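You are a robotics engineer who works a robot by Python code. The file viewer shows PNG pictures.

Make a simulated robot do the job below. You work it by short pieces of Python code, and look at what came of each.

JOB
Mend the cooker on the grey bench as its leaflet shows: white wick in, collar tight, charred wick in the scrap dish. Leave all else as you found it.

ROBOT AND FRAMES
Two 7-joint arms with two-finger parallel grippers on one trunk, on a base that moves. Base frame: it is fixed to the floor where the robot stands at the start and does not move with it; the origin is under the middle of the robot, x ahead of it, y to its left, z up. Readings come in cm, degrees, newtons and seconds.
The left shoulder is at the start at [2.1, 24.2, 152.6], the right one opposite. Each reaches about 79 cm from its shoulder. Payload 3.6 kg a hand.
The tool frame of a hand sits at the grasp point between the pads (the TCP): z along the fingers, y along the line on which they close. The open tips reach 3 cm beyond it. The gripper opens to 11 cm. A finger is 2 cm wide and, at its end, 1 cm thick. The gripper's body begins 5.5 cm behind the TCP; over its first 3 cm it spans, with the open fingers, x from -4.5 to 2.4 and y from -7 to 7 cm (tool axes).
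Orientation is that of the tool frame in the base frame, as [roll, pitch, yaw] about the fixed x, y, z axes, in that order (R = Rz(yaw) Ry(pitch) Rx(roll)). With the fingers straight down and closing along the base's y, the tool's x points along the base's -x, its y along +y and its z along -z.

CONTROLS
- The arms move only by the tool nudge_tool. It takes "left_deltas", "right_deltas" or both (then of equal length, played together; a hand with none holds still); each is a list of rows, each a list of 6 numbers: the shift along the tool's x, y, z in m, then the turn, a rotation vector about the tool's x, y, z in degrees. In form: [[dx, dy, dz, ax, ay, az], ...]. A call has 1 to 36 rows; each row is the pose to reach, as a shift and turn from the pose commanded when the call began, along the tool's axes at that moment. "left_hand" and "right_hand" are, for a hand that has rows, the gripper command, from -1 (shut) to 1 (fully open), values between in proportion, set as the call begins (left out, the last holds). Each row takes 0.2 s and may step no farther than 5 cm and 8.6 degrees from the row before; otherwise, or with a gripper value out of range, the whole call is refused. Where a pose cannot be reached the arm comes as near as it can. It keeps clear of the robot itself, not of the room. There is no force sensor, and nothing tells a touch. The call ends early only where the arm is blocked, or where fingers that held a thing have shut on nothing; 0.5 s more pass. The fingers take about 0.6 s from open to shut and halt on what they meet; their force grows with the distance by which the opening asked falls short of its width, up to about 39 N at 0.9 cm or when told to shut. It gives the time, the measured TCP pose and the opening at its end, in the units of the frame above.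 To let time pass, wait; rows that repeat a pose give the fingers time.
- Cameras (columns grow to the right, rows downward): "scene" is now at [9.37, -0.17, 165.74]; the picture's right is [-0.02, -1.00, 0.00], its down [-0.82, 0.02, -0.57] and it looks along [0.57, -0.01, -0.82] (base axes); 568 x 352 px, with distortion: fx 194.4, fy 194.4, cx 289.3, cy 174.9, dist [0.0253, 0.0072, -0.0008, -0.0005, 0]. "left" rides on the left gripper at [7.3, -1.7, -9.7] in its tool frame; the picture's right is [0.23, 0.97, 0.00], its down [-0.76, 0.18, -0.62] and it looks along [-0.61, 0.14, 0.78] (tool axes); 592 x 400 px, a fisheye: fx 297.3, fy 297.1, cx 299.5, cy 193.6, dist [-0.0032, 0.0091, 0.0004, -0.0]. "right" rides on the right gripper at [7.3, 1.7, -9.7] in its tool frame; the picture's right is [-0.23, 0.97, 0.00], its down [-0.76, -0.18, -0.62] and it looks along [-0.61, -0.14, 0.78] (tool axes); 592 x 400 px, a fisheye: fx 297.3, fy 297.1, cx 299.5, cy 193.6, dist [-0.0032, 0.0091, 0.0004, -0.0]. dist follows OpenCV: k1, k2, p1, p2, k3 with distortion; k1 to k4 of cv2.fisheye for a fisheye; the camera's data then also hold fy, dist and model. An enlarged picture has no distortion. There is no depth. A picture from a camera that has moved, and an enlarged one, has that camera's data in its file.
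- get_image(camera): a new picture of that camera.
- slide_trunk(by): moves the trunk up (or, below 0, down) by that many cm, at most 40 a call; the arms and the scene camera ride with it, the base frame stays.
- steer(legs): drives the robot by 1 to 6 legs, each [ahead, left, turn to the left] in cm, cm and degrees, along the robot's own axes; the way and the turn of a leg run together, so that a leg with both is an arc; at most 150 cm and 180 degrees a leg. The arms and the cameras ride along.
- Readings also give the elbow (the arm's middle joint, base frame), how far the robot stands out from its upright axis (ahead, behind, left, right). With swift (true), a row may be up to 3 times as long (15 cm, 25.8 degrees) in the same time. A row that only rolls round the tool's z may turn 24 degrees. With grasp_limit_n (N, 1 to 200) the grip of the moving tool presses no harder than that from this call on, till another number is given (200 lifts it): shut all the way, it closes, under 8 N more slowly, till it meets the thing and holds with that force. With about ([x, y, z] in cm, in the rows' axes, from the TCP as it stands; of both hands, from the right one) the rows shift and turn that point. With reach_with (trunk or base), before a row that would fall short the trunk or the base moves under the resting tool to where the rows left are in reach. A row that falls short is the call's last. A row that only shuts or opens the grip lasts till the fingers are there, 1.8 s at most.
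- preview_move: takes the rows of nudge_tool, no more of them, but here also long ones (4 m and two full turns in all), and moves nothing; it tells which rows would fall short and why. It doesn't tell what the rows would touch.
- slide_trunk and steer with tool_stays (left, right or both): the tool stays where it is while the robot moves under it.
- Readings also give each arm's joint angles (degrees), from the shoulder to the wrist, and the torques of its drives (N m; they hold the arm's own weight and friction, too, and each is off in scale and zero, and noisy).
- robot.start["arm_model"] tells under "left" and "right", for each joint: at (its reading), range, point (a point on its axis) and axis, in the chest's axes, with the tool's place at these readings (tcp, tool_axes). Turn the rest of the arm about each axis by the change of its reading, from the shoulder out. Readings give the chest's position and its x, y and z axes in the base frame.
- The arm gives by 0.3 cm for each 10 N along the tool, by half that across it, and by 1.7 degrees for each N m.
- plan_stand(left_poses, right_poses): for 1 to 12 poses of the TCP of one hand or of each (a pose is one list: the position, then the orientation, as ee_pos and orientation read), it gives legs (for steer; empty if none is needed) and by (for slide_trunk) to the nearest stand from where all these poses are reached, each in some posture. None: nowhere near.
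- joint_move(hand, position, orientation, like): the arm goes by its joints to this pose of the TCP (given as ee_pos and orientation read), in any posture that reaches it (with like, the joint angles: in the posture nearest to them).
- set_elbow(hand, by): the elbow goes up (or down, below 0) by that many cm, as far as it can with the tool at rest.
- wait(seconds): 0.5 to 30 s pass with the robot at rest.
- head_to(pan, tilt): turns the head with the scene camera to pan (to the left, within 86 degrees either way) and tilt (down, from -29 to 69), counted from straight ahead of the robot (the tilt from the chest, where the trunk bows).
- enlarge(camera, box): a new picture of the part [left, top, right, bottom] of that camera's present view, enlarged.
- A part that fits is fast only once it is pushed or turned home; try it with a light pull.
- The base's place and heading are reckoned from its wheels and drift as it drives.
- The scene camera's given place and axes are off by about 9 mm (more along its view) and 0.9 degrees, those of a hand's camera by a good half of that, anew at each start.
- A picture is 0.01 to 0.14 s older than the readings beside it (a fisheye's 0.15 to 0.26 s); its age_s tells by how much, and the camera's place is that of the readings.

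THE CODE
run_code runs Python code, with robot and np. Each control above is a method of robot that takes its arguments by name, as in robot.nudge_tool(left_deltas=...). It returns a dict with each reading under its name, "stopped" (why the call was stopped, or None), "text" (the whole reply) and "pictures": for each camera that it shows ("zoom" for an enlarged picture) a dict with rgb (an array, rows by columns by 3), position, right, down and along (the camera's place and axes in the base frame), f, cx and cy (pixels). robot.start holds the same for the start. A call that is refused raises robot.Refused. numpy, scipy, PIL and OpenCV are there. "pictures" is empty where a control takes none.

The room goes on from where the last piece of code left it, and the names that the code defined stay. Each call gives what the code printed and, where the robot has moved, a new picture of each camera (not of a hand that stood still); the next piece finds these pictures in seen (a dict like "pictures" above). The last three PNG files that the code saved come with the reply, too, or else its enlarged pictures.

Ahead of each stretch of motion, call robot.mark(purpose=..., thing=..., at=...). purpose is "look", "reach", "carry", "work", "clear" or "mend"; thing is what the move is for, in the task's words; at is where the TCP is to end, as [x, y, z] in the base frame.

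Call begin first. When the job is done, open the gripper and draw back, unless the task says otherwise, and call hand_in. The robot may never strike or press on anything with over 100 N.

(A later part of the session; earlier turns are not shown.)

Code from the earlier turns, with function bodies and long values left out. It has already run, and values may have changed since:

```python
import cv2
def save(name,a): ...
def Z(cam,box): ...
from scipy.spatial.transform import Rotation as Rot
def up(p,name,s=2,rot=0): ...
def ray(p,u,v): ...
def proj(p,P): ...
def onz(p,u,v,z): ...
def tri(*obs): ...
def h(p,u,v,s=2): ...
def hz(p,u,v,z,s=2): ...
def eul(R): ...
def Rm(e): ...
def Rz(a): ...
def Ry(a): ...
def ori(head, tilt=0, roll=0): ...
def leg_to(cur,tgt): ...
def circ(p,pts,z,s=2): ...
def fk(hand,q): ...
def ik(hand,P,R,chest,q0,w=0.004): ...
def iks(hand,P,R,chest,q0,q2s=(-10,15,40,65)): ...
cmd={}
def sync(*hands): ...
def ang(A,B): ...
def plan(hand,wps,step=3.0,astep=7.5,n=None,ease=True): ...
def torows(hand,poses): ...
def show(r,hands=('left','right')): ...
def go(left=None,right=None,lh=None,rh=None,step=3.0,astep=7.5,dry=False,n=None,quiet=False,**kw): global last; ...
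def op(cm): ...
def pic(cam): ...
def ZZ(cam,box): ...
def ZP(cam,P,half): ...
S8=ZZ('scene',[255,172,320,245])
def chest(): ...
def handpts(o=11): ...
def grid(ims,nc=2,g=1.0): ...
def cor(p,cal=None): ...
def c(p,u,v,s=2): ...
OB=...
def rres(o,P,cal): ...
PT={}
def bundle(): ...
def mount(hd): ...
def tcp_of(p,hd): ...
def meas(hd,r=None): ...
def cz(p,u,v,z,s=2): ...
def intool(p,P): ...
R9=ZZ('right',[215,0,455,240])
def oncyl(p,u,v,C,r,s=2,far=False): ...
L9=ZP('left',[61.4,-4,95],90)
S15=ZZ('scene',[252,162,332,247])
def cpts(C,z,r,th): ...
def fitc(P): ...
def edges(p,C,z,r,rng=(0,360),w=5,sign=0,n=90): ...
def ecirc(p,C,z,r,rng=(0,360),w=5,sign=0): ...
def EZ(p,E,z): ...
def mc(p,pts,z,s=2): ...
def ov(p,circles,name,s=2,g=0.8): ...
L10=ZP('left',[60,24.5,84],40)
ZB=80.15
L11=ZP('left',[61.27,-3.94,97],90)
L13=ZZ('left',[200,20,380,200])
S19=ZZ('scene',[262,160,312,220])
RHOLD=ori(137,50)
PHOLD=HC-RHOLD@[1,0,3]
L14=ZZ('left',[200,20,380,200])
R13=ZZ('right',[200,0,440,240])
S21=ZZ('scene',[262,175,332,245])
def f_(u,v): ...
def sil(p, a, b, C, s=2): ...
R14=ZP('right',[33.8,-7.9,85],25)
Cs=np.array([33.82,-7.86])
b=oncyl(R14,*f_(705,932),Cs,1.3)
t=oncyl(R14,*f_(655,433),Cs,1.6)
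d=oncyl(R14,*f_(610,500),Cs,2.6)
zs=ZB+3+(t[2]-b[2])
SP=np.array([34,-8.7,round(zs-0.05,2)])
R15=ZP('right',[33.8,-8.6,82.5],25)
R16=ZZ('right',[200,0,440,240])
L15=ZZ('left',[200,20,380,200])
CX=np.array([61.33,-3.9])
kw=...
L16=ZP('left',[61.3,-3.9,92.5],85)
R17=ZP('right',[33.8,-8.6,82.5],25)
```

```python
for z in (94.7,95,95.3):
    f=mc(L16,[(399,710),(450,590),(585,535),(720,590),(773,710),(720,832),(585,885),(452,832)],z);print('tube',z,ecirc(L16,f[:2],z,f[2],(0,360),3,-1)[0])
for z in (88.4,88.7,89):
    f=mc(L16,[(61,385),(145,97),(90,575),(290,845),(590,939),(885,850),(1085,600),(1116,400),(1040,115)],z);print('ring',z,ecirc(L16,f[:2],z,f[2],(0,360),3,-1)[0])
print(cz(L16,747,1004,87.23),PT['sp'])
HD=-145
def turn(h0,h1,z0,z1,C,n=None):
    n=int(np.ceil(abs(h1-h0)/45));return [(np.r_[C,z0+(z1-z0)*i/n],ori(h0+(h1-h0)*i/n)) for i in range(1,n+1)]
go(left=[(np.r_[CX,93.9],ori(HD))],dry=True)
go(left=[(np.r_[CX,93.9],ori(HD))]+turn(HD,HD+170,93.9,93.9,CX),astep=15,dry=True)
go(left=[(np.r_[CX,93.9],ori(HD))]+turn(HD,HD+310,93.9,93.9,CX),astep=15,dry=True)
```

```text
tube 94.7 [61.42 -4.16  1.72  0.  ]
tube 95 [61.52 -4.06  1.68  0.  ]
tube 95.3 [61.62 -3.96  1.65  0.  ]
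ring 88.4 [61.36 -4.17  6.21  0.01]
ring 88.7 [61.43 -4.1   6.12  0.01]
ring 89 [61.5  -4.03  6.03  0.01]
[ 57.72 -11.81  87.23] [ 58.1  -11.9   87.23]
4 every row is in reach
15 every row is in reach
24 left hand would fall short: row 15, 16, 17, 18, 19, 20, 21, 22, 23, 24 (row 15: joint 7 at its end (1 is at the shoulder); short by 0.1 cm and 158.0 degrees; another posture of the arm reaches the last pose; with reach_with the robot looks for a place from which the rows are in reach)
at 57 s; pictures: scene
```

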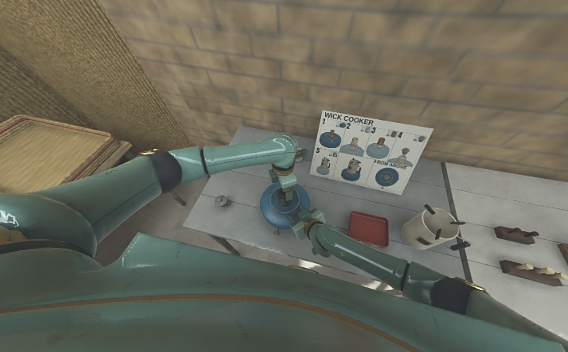

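```python
def torows(hand,poses):
    P0,R0_=cmd[hand];rows=[];prev=np.zeros(3)
    for P,R in poses:
        v=Rot.from_matrix(R0_.T@R).as_rotvec(degrees=True);n=np.linalg.norm(v)
        if n>1e-6:
            v=min([v+k*360*v/n for k in (-1,0,1)],key=lambda w:np.linalg.norm(w-prev))
        prev=v;rows.append([float(x) for x in np.r_[R0_.T@(P-P0)/100,v]])
    return rows
go(left=[(np.r_[CX,93.9],ori(HD))]+turn(HD,HD+310,93.9,93.9,CX),astep=15,dry=True)
S22=ZZ('scene',[262,175,332,245]);save('a.png',cv2.resize(np.vstack([S21['rgb'],S22['rgb']]),None,fx=2,fy=2,interpolation=cv2.INTER_CUBIC))
L17=ZZ('left',[290,50,430,190]);up(L17,'b.png')
```

```text
24 every row is in reach
at 57 s; pictures: scene, a.png, b.png
```

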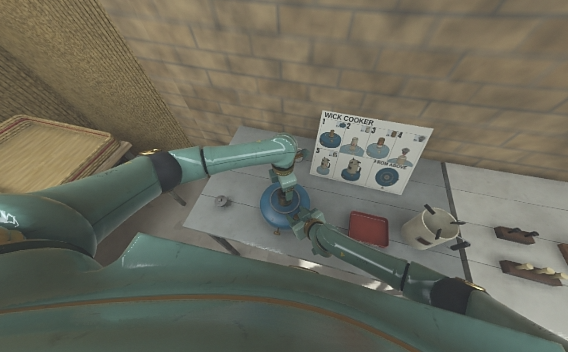

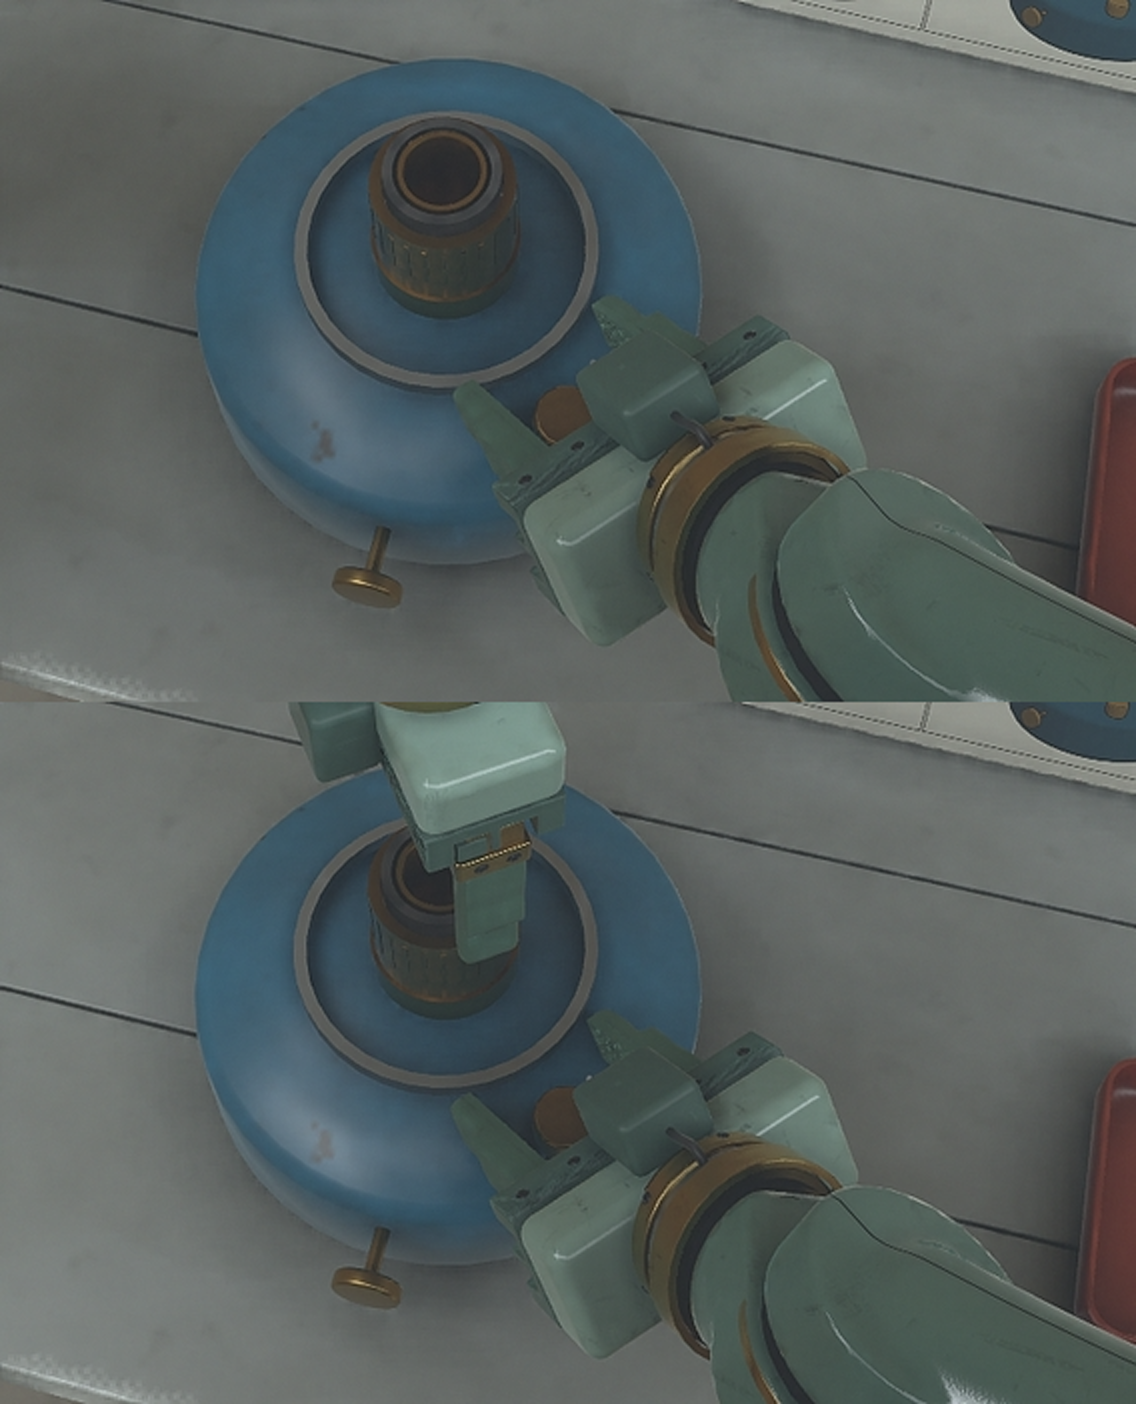

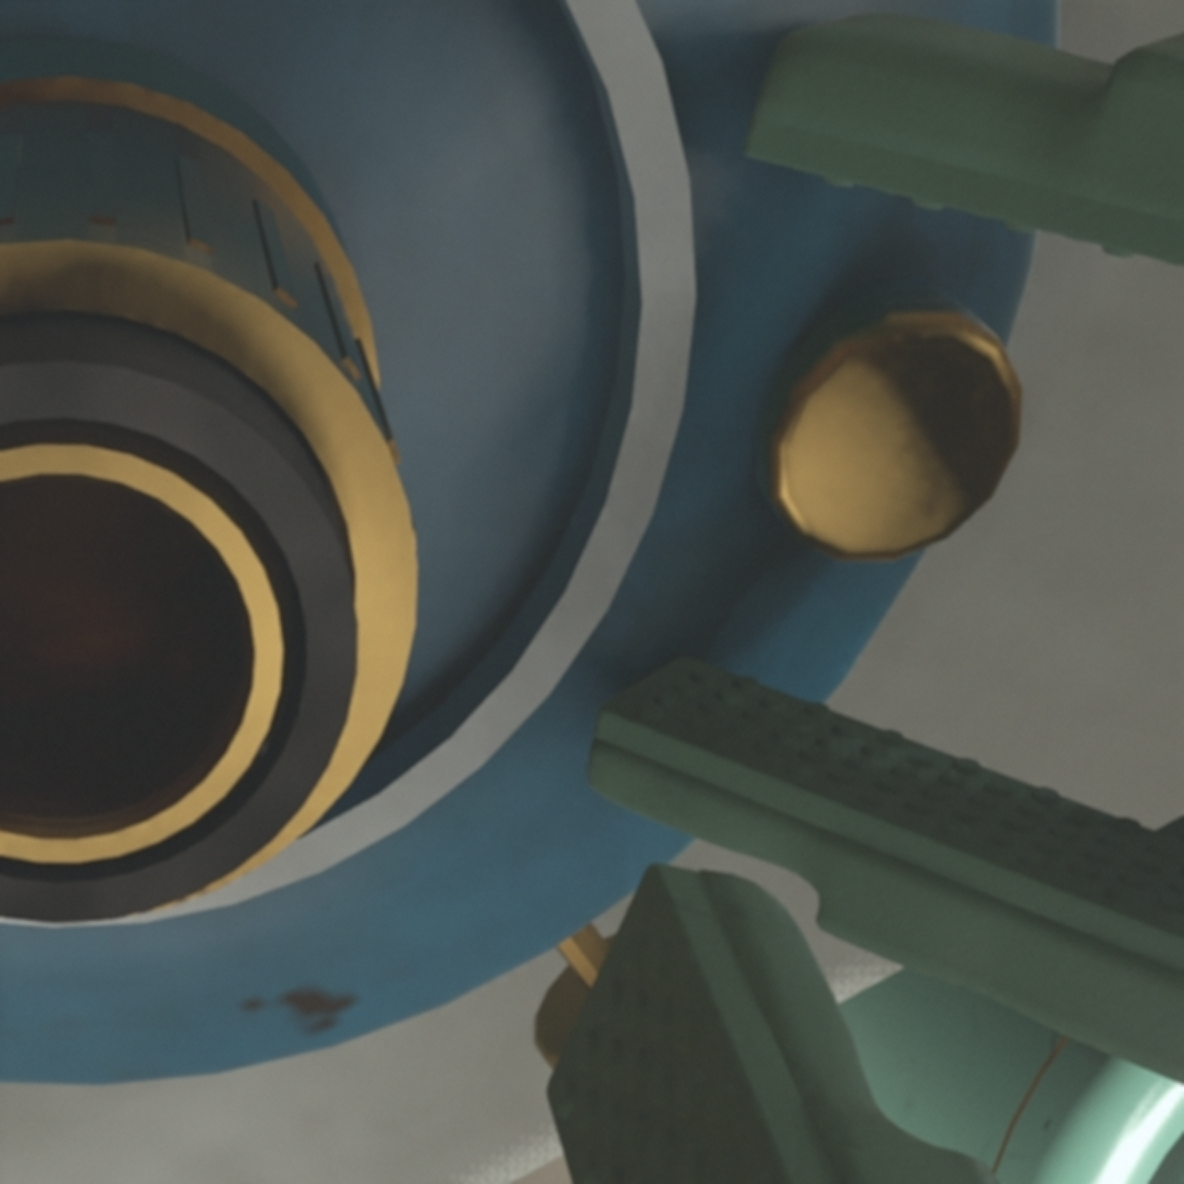

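```python
print(cz(L17,897,440,88.39),PT['cap'],cz(L17,252,1004,87.23),cz(S21,314,426,87.23),cz(S19,584,1003,87.23,3),cz(R13,*f_(160,642),87.23))
print(tri(c(L17,252,1004),c(S19,584,1003,3),c(R13,*f_(160,642))))
OB['cap']+=[h(L17,897,440),h(R13,*f_(770,567)),h(R16,*f_(756,444)),h(S19,1025,990,3)]
OB['sp']+=[h(L17,252,1004),h(R13,*f_(160,642)),h(S19,584,1003,3)]
OB['spk']=[h(L9,577,762),h(S15,502,206),h(L11,547,708),h(S8,544,229)]
def cen(p,C,z,r,rng=(0,360),w=4,sign=0):
    f,E=ecirc(p,C,z,r,rng,w,sign);u,v=proj(cor(p),[f[0],f[1],z]);return (p,u,v)
OB['tube']=[cen(L16,[61.52,-4.06],95,1.68,sign=-1),cen(L13,[61.4,-3.93],95,1.67,(160,380),3,-1),h(S19,805,564,3),h(S21,442,171)]
OB['ring']=[cen(L16,[61.43,-4.1],88.7,6.12,sign=-1),cen(L9,[61.28,-3.9],88.7,6.09,(130,410)),cen(S15,[61.3,-3.91],88.7,6.07,(140,420),2),cen(L11,[61.31,-3.84],88.7,6.09)]
OB['wick']+=[h(R9,129,188,1),h(L10,496,609)]
bundle()
```

```text
[ 67.35 -10.16  88.39] [67.54 -9.74 88.39] [ 57.72 -11.8   87.23] [ 58.03 -11.97  87.23] [ 58.05 -11.88  87.23] [ 58.32 -11.78  87.23]
(array([ 57.91, -11.75,  87.16]), [0.20408768994744017, 0.1523411061861321, 0.14017198473913145])
left [ 0.3   0.17  0.16 -0.49  0.32 -0.2 ] [0.03 0.05 0.11 0.13 0.11 0.07]
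right [ 0.21  0.36  0.38 -0.03 -0.14  0.07] [0.04 0.05 0.11 0.14 0.14 0.07]
scene [-0.16 -0.53 -2.18  1.02 -0.6  -0.55] [0.3  0.3  0.39 0.23 0.22 0.14]
geom [ 0.98  3.    5.61  2.34 -6.46  4.64  2.54] cost 44.20387710698273 tip res [0.45 0.41 0.43 0.45 0.35 0.3  0.54 0.34 0.17 0.25 0.02 0.22 0.3  0.17 0.16 0.37]
0spr [59.76 -4.41 98.8 ] [0.02 0.01]
0knob [ 59.82 -17.32  84.88] [0.12 0.03 0.08]
0spot [ 57.07 -13.16  87.16] [0.15 0.09 0.11]
0spot2 [50.25 -0.55 86.25] [0.05 0.02]
0spot3 [51.62  1.2  86.51] [0. 0.]
0wick [58.74 23.32 86.02] [0.05 0.1 ]
0lb [67.04 34.49 80.45] [0.05 0.08]
1cap [ 65.57 -10.89  88.88] [0.02 0.05]
1sp [ 56.34 -12.99  87.65] [0.01 0.02]
1wick [58.44 22.14 86.4 ] [0.03 0.06]
1knob [ 59.58 -17.89  85.22] [0.01 0.04]
2cap [67.7  -9.6  88.22] [0.01 0.02]
2sp [ 58.24 -11.86  87.21] [0.01 0.01]
cap [67.58 -9.81 88.32] [0.06 0.07 0.02 0.04 0.02 0.35 0.16 0.01 0.02]
sp [ 58.07 -11.9   87.16] [0.08 0.09 0.15 0.01 0.06 0.3  0.14 0.02]
hl [66.89 -4.09 91.56] [0.01 0.08 0.05]
hh [ 66.85  -4.03 100.48] [0.   0.02 0.03]
knob [ 61.38 -16.86  84.61] [0.06 0.03 0.05 0.07]
pin [ 61.36  -7.15 104.69] [0.02 0.04 0.01]
wick [60.63 24.04 85.89] [0.17 0.14 0.14 0.19]
htop [71.48 -3.92 99.29] [0.02 0.03 0.06]
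spk [61.31 -4.05 98.9 ] [0.03 0.01 0.01 0.04]
tube [61.43 -4.03 94.91] [0.09 0.05 0.12 0.1 ]
ring [61.34 -4.01 88.79] [0.17 0.08 0.01 0.04]
at 57 s; pictures: none, as the robot has not moved
```

```python
print(L16['age_s'],L17['age_s'],L13['age_s'],L11['age_s'],L9['age_s'])
go(left=[(np.r_[CX+[.1,0],93.8],ori(HD),2)],right=[(PHOLD+[-.1,0,-0.35],RHOLD)])
L18=ZZ('left',[200,40,440,260]);up(L18,'a.png');R18=ZZ('right',[200,20,440,260]);up(R18,'b.png',2,2);print(L18['age_s'])
```

```text
0.241 0.241 0.23 0.244 0.243
left pos [61.37 -3.95 93.84] err [-0.06 -0.05  0.04] rot [-0.17  0.19 -0.  ] open 8.02 q [44.0, 18.8, -76.6, 71.6, 74.4, -87.7, -156.6] tq [13.74, 0.03, 5.4, 2.41, 0.04, -0.25, 0.18]
right pos [67.8  -9.97 90.16] err [ 0.22 -0.06  0.26] rot [ 0.44  0.49 -0.27] open 5.24 q [23.8, 14.2, -81.3, 74.5, 154.5, 29.3, -129.9] tq [4.94, 0.48, -0.17, 0.91, 0.22, 0.39, -0.34]
t 58.9 chest [73.09, -44.89, 144.45] stopped None {"left joints allow a turn about the tool's z of": [10.0, -350.0], "right joints allow a turn about the tool's z of": [320.0, -110.0]}
0.243
at 59 s; pictures: scene, left, a.png, b.png
```

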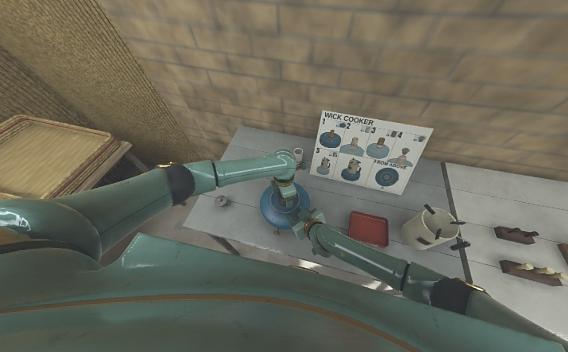

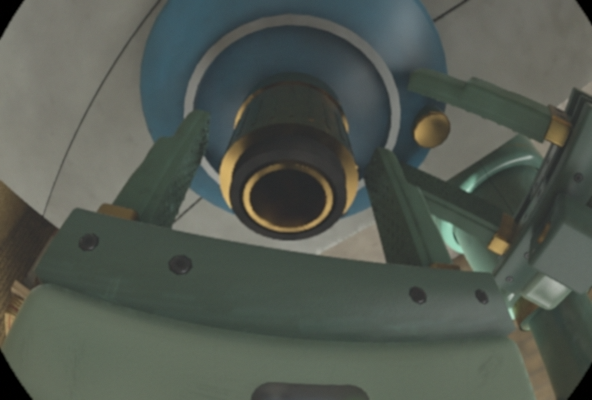

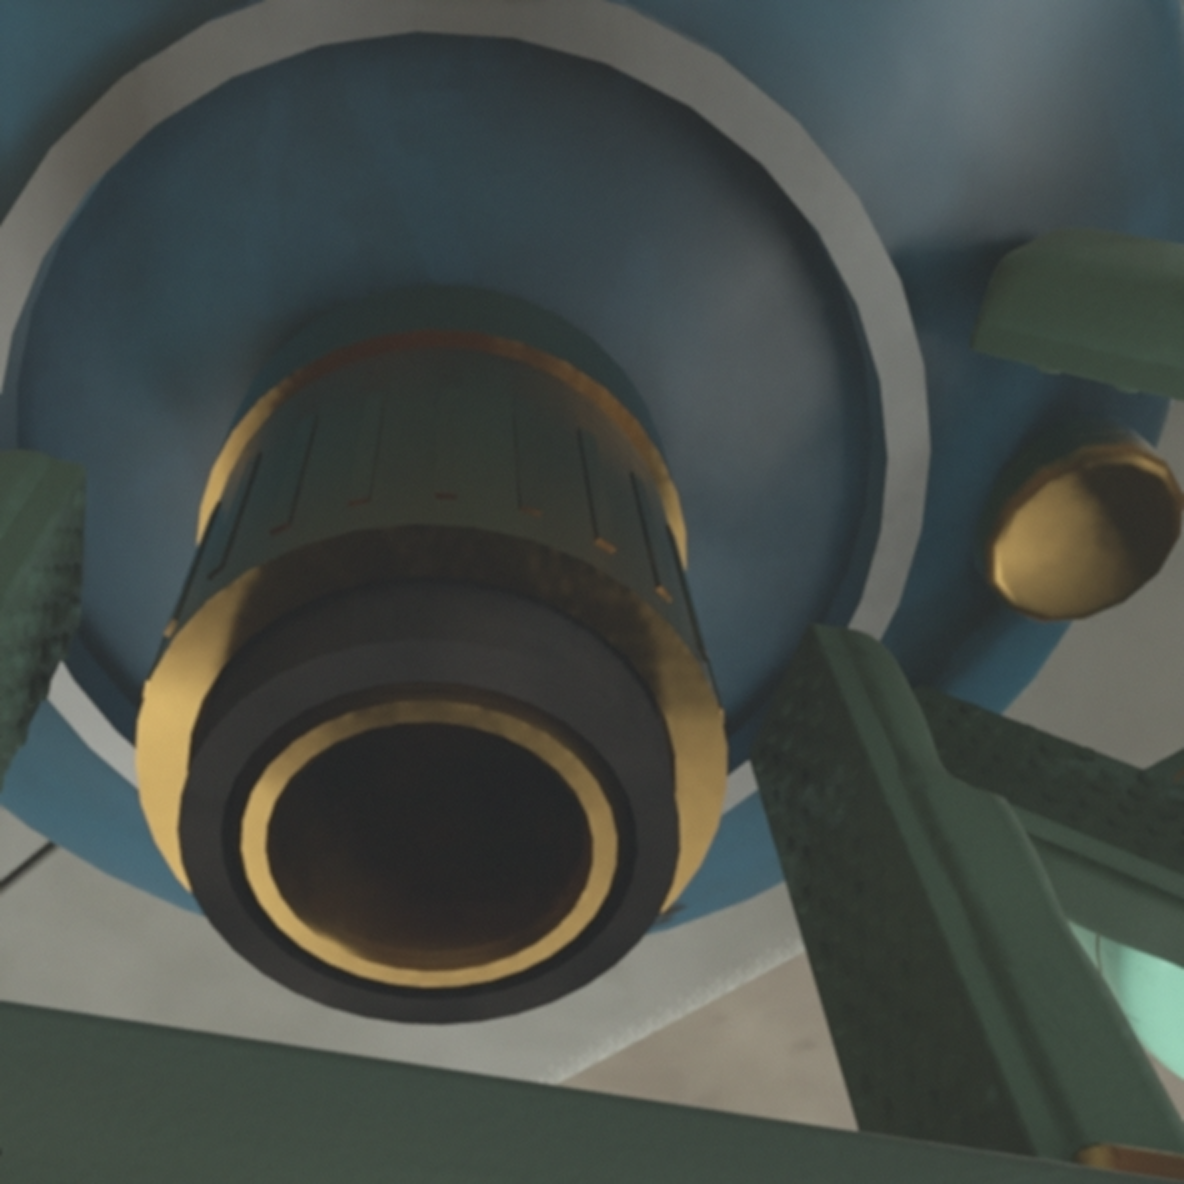

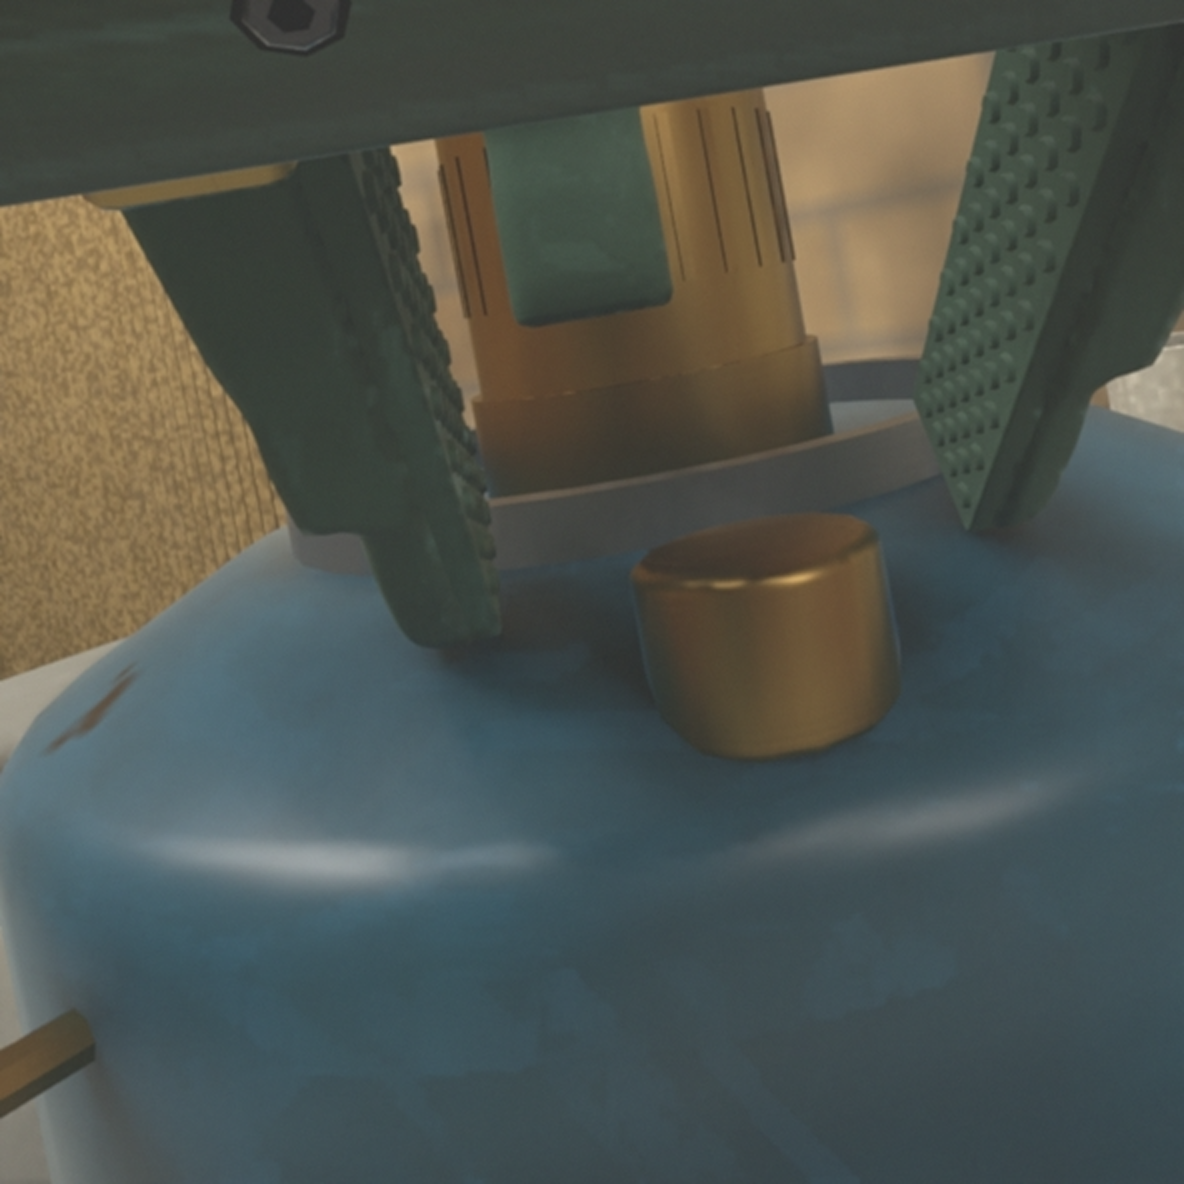

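```python
for n in OB: OB[n]=[o for o in OB[n] if o[0] is not L16 and o[0] is not L17]
print(cz(L18,1087,533,88.35))
f=mc(L18,[(241,840),(300,737),(430,700),(560,740),(619,845),(560,948),(430,987),(295,942)],94.9);print(f)
OB['tube'].append(cen(L18,f[:2],94.9,f[2],sign=-1));OB['cap'].append(h(L18,1087,533))
f=mc(L18,[(0,225),(125,80),(720,57),(860,195),(930,450),(895,615),(50,712)],88.7);print(f)
OB['ring'].append(cen(L18,f[:2],88.7,f[2],(-60,110),sign=-1))
bundle()
print(intool(L18,onz(cor(L18),*OB['tube'][-1][1:],PT['tube'][2])))
```

```text
[67.61 -9.63 88.35]
[61.24 -3.98  1.72  0.01]
[61.22 -4.    6.2   0.02]
left [ 0.33  0.15  0.27 -0.65  0.25 -0.18] [0.03 0.06 0.1  0.13 0.1  0.07]
right [ 0.18  0.33  0.48 -0.15 -0.04  0.09] [0.04 0.06 0.09 0.15 0.14 0.07]
scene [-0.24 -0.55 -2.01  1.06 -0.54 -0.54] [0.3  0.3  0.38 0.23 0.22 0.14]
geom [ 0.97  2.95  5.55  2.38 -6.43  4.55  2.49] cost 27.151805389400927 tip res [0.31 0.39 0.17 0.36 0.23 0.19 0.35 0.34 0.22 0.33 0.15 0.39 0.12 0.09 0.07 0.34]
0spr [59.85 -4.42 98.78] [0.03 0.01]
0knob [ 59.94 -17.31  84.87] [0.12 0.03 0.08]
0spot [ 57.18 -13.15  87.13] [0.14 0.09 0.11]
0spot2 [50.35 -0.57 86.24] [0.04 0.01]
0spot3 [51.72  1.18 86.51] [0.01 0.  ]
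0wick [58.83 23.3  86.06] [0.06 0.11]
0lb [67.09 34.42 80.58] [0.05 0.09]
1cap [ 65.68 -10.98  88.92] [0.01 0.03]
1sp [ 56.49 -13.04  87.64] [0.01 0.04]
1wick [58.6  22.01 86.4 ] [0.02 0.04]
1knob [ 59.71 -17.94  85.24] [0.01 0.03]
2cap [67.68 -9.49 88.19] [0.02 0.03]
2sp [ 58.24 -11.75  87.2 ] [0. 0.]
cap [67.55 -9.68 88.3 ] [0.05 0.05 0.03 0.08 0.   0.12 0.03 0.02 0.01]
sp [ 58.1  -11.82  87.2 ] [0.03 0.09 0.09 0.04 0.04 0.11 0.04]
hl [66.87 -4.01 91.6 ] [0.02 0.07 0.04]
hh [ 66.82  -3.96 100.51] [0.   0.03 0.03]
knob [ 61.36 -16.73  84.61] [0.05 0.04 0.03 0.06]
pin [ 61.33  -7.08 104.68] [0.01 0.04 0.01]
wick [60.57 24.13 85.95] [0.15 0.13 0.19 0.24]
htop [71.44 -3.85 99.31] [0.01 0.03 0.06]
spk [61.28 -3.92 98.75] [0.03 0.03 0.02 0.06]
tube [61.33 -3.94 94.98] [0.06 0.1  0.04 0.03]
ring [61.29 -3.93 88.86] [0.04 0.04 0.02 0.01]
[-0.06 -0.05 -1.14]
at 59 s; pictures: none, as the robot has not moved
```

```python
CX=np.array([61.30,-3.93]);CC=CX+[.08,0]
robot.mark(purpose='work',thing='collar',at=[61.3,-3.93,93.9])
go(left=[(np.r_[CC,93.8],ori(HD))],lh=-1,n=1)
L19=ZZ('left',[200,40,440,260]);COL0=meas('left')
go(left=turn(HD,HD+60,93.8,93.85,CC)+[(np.r_[CC,93.851],None,0.0005)],astep=7.5);HD+=60
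L20=ZZ('left',[200,40,440,260]);R19=ZZ('right',[200,20,440,260])
fl=lambda z:z['rgb'][::-1,::-1]
save('a.png',grid([L19['rgb'],L20['rgb'],fl(R18),fl(R19)],g=.75))
```

```text
left pos [61.31 -3.98 93.85] err [-0.07 -0.05  0.05] rot [-0.15  0.21  0.  ] open 5.52 q [44.0, 18.9, -76.6, 71.7, 74.4, -87.8, -156.5] tq [15.16, 0.12, 5.53, 2.59, -0.24, -0.09, 0.13]
t 59.9 chest [73.09, -44.93, 144.5] stopped None {"left joints allow a turn about the tool's z of": [10.0, -350.0]}
left pos [61.38 -4.05 93.79] err [ 0.   -0.12 -0.06] rot [-0.31  0.16  0.2 ] open 5.52 q [40.5, 17.8, -70.1, 71.5, 71.8, -91.4, -97.9] tq [15.24, -0.96, 5.49, 3.32, -0.04, 0.27, 0.2]
t 62.2 chest [73.06, -44.95, 144.5] stopped None {"left joints allow a turn about the tool's z of": [70.0, -290.0]}
at 62 s; pictures: scene, left, a.png
```

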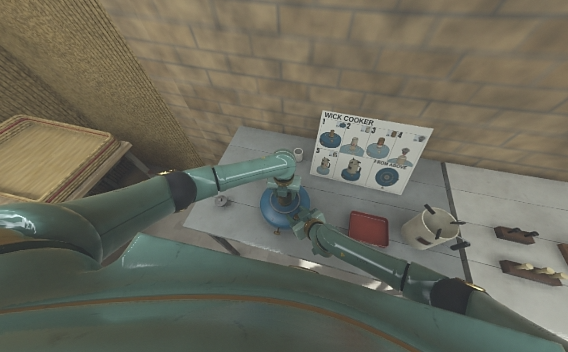

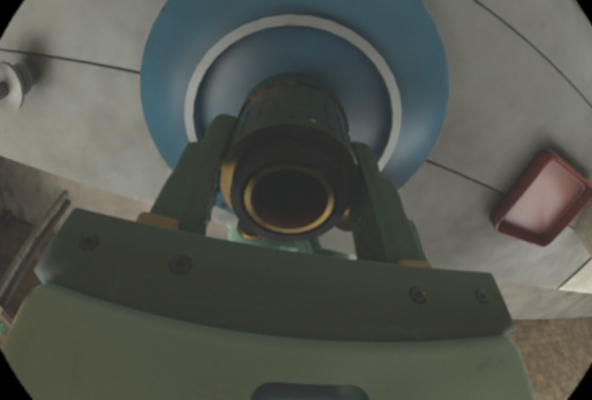

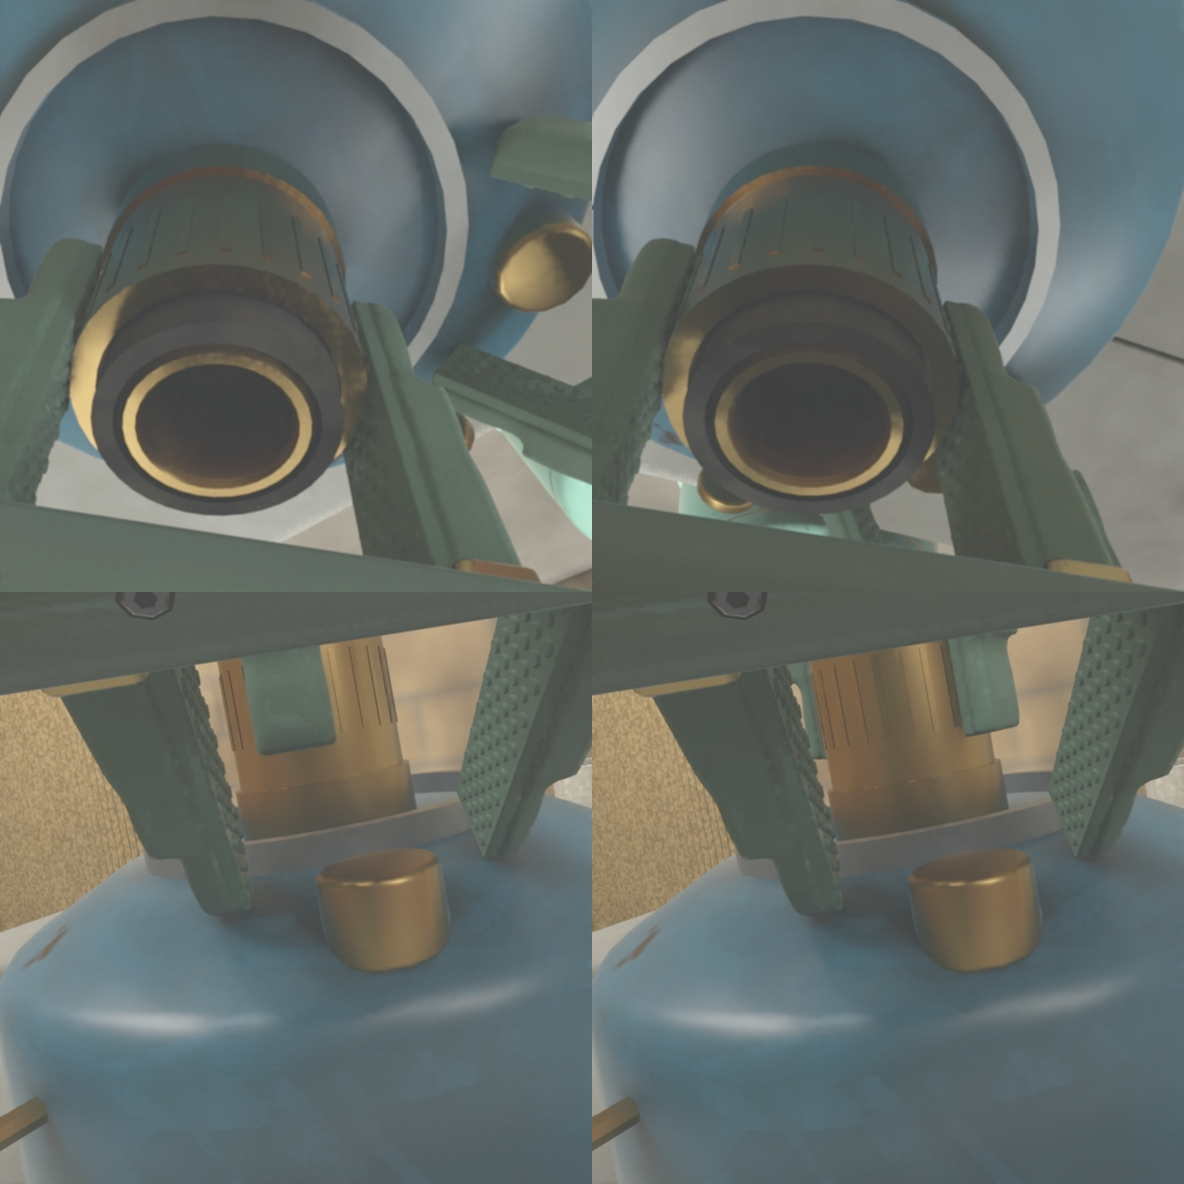

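```python
def hold(k=2): return [(None,None,k)]
def turnto(h1,z0,z1,C,astep=12,**kw):
    global HD
    w=turn(HD,h1,z0,z1,C);w.append((w[-1][0]+[0,0,.001],None,0.0005))
    r=go(left=w,astep=astep,**kw)
    if not kw.get('dry'): HD=h1
    return r
def crop(z,a,b,c_,d,s): return cv2.resize(np.ascontiguousarray(fl(z)[b:d,a:c_]),None,fx=s,fy=s,interpolation=cv2.INTER_CUBIC)
RA=ZZ('right',[260,130,380,250])
try: turnto(165,93.85,94.25,CC)
except robot.Refused as e: print(e);turnto(165,93.85,94.25,CC,astep=8.4)
L21=ZZ('left',[200,40,440,260]);R20=ZZ('right',[200,20,440,260]);RB=ZZ('right',[260,130,380,250])
save('a.png',grid([L20['rgb'],L21['rgb'],fl(RA),fl(RB)],g=.75))
save('b.png',grid([crop(z,330,140,430,240,4) for z in (R18,R19,R20)],3,g=.75))
```

```text
left pos [61.49 -3.96 93.9 ] err [ 0.11 -0.03 -0.35] rot [ 0.01 -0.07  0.1 ] open 5.52 q [19.5, -1.0, -24.4, 72.4, 42.1, -109.4, 133.1] tq [16.29, -1.25, 2.58, 6.55, -0.63, -0.37, 0.19]
t 67.1 chest [73.13, -44.91, 144.5] stopped None {"left joints allow a turn about the tool's z of": [320.0, -40.0]}
at 67 s; pictures: scene, left, a.png, b.png
```

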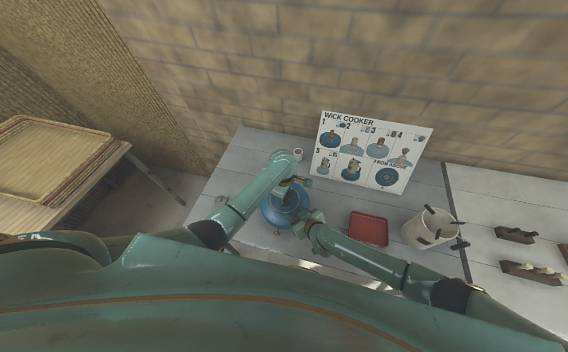

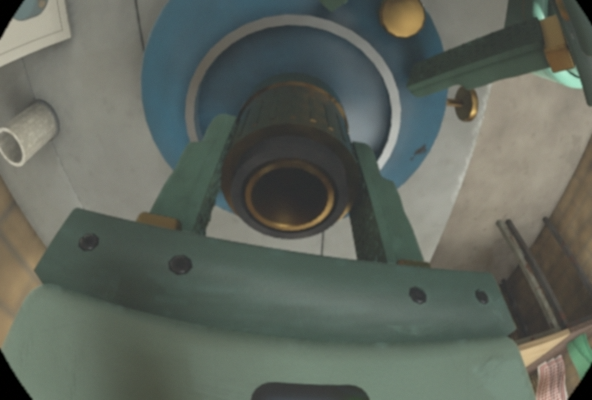

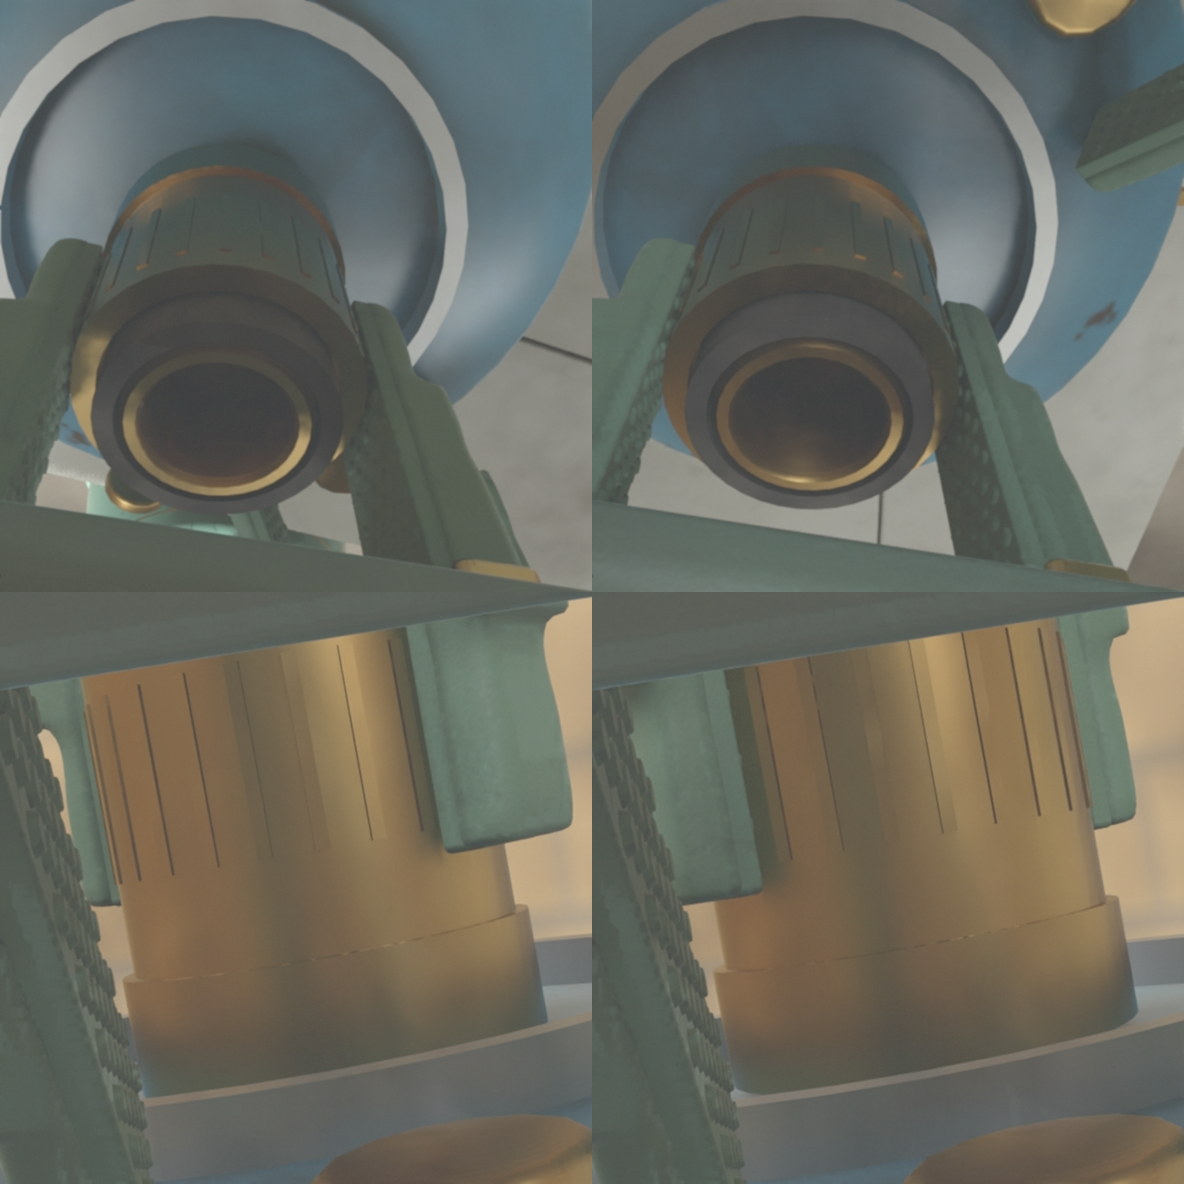

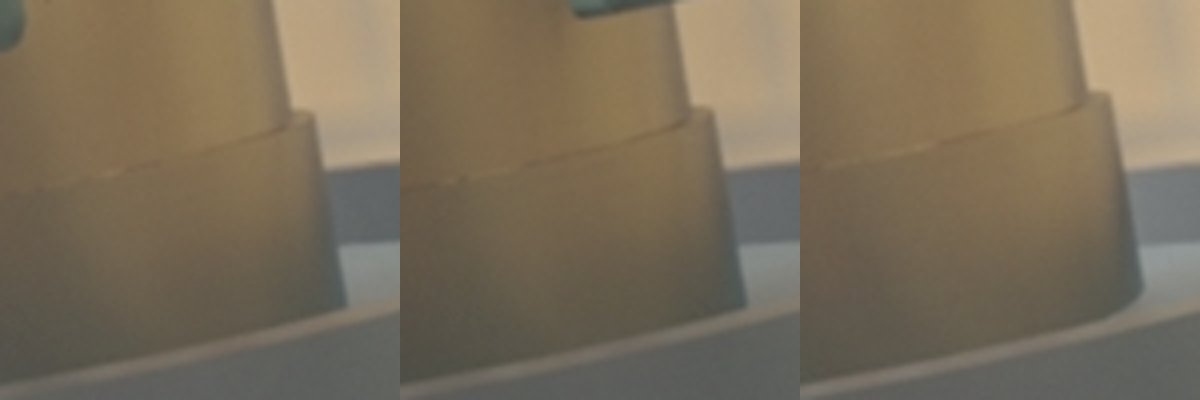

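```python
def stroke(zg,h0,h1,dz,C,**kw):
    go(left=[(np.r_[C,zg],None)],lh=op(6.9),n=1,quiet=True)
    turnto(h0,zg,zg,C,astep=20,quiet=True)
    go(left=[(cmd['left'][0],None)],lh=-1,n=1,**kw)
    turnto(h1,zg,zg+dz,C,astep=15)
stroke(93.9,-147,168,0.4,CX+[0,0.05])
L22=ZZ('left',[200,40,440,260]);R21=ZZ('right',[200,20,440,260]);RC=ZZ('right',[260,130,380,250])
save('a.png',grid([L21['rgb'],L22['rgb'],fl(RB),fl(RC)],g=.75))
save('b.png',grid([crop(z,330,140,430,240,4) for z in (R18,R20,R21)],3,g=.75))
```

```text
left pos [61.44 -3.93 93.81] err [ 0.14 -0.05 -0.09] rot [-0.13  0.25 -0.13] open 5.51 q [43.7, 18.7, -76.2, 71.3, 74.2, -87.7, -159.1] tq [15.01, 2.06, 5.28, 1.71, -0.4, -0.57, 0.16]
t 72.7 chest [73.13, -44.96, 144.7] stopped None {"left joints allow a turn about the tool's z of": [10.0, -350.0]}
left pos [61.36 -4.02 94.03] err [ 0.06 -0.14 -0.27] rot [-0.    0.1   0.04] open 5.52 q [19.9, -0.4, -25.6, 72.3, 42.9, -109.2, 136.8] tq [17.26, 1.34, 3.62, 6.45, -1.4, -0.88, 0.24]
t 77.6 chest [73.2, -44.86, 144.56] stopped None {"left joints allow a turn about the tool's z of": [330.0, -40.0]}
at 78 s; pictures: scene, left, a.png, b.png
```

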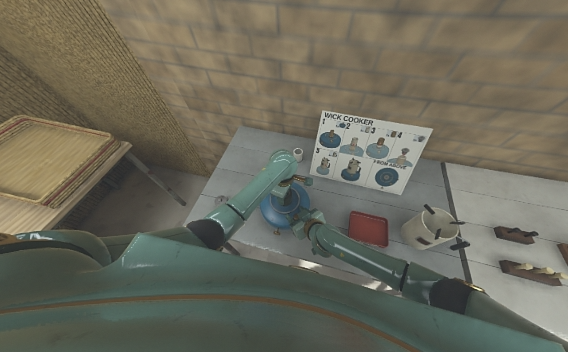

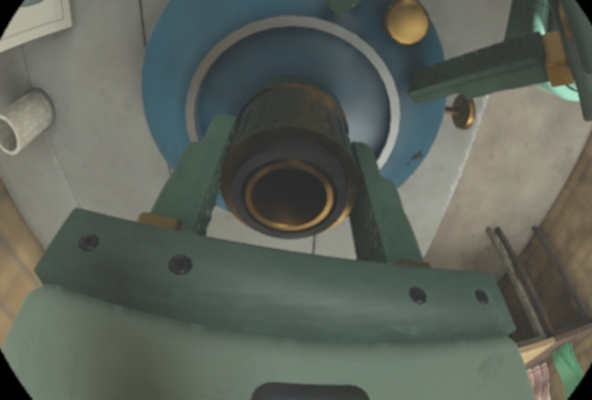

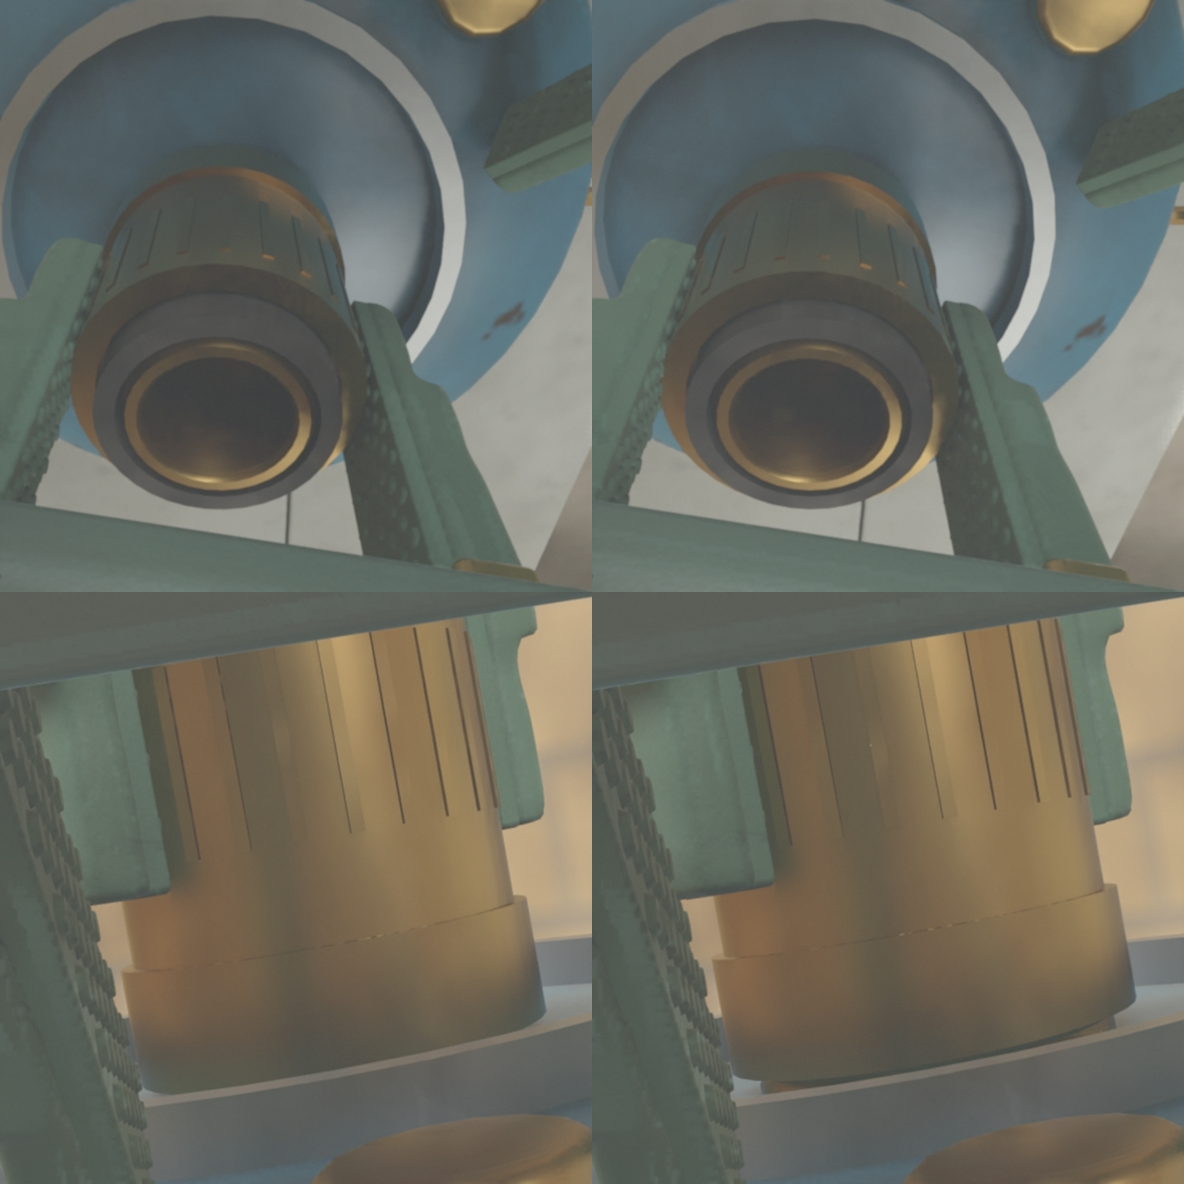

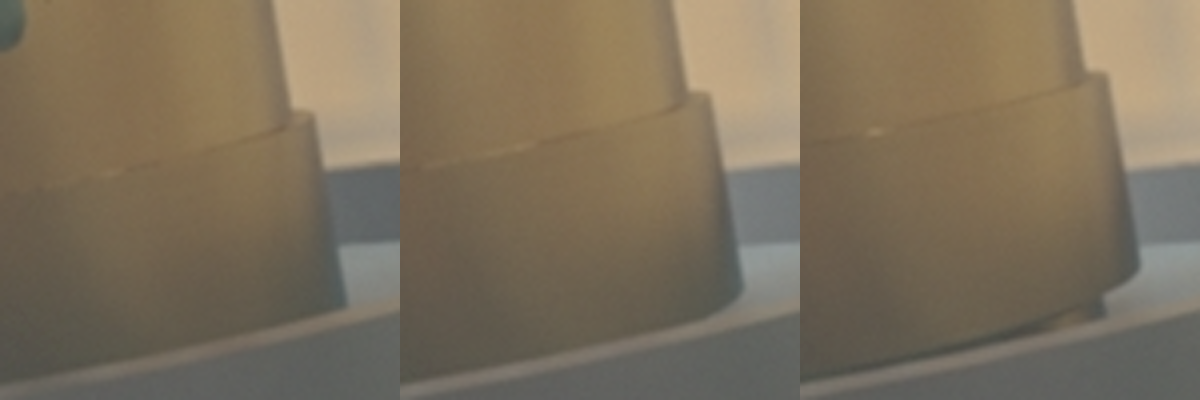

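```python
stroke(94.1,-147,168,0.45,CX+[0,0.05])
L23=ZZ('left',[200,40,440,260]);R22=ZZ('right',[200,20,440,260]);RD_=ZZ('right',[260,130,380,250])
save('a.png',grid([L22['rgb'],L23['rgb'],fl(RC),fl(RD_)],g=.75))
save('b.png',grid([crop(z,330,130,430,240,4) for z in (R20,R21,R22)],3,g=.75))
```

```text
left pos [61.34 -3.93 94.  ] err [ 0.04 -0.05 -0.1 ] rot [-0.21 -0.02 -0.23] open 5.5 q [44.1, 19.3, -76.5, 72.2, 74.9, -87.7, -158.8] tq [15.0, 2.07, 5.71, 1.87, -0.46, -0.62, 0.22]
t 83.9 chest [73.18, -44.8, 144.66] stopped None {"left joints allow a turn about the tool's z of": [10.0, -350.0]}
left pos [61.31 -3.97 94.41] err [ 0.01 -0.09 -0.14] rot [-0.29 -0.09  0.3 ] open 5.5 q [20.1, -0.2, -25.5, 73.1, 44.3, -111.0, 137.9] tq [12.73, -0.49, 1.59, 5.65, -0.29, -0.4, 0.07]
t 88.8 chest [73.12, -44.93, 144.57] stopped None {"left joints allow a turn about the tool's z of": [330.0, -40.0]}
at 89 s; pictures: scene, left, a.png, b.png
```

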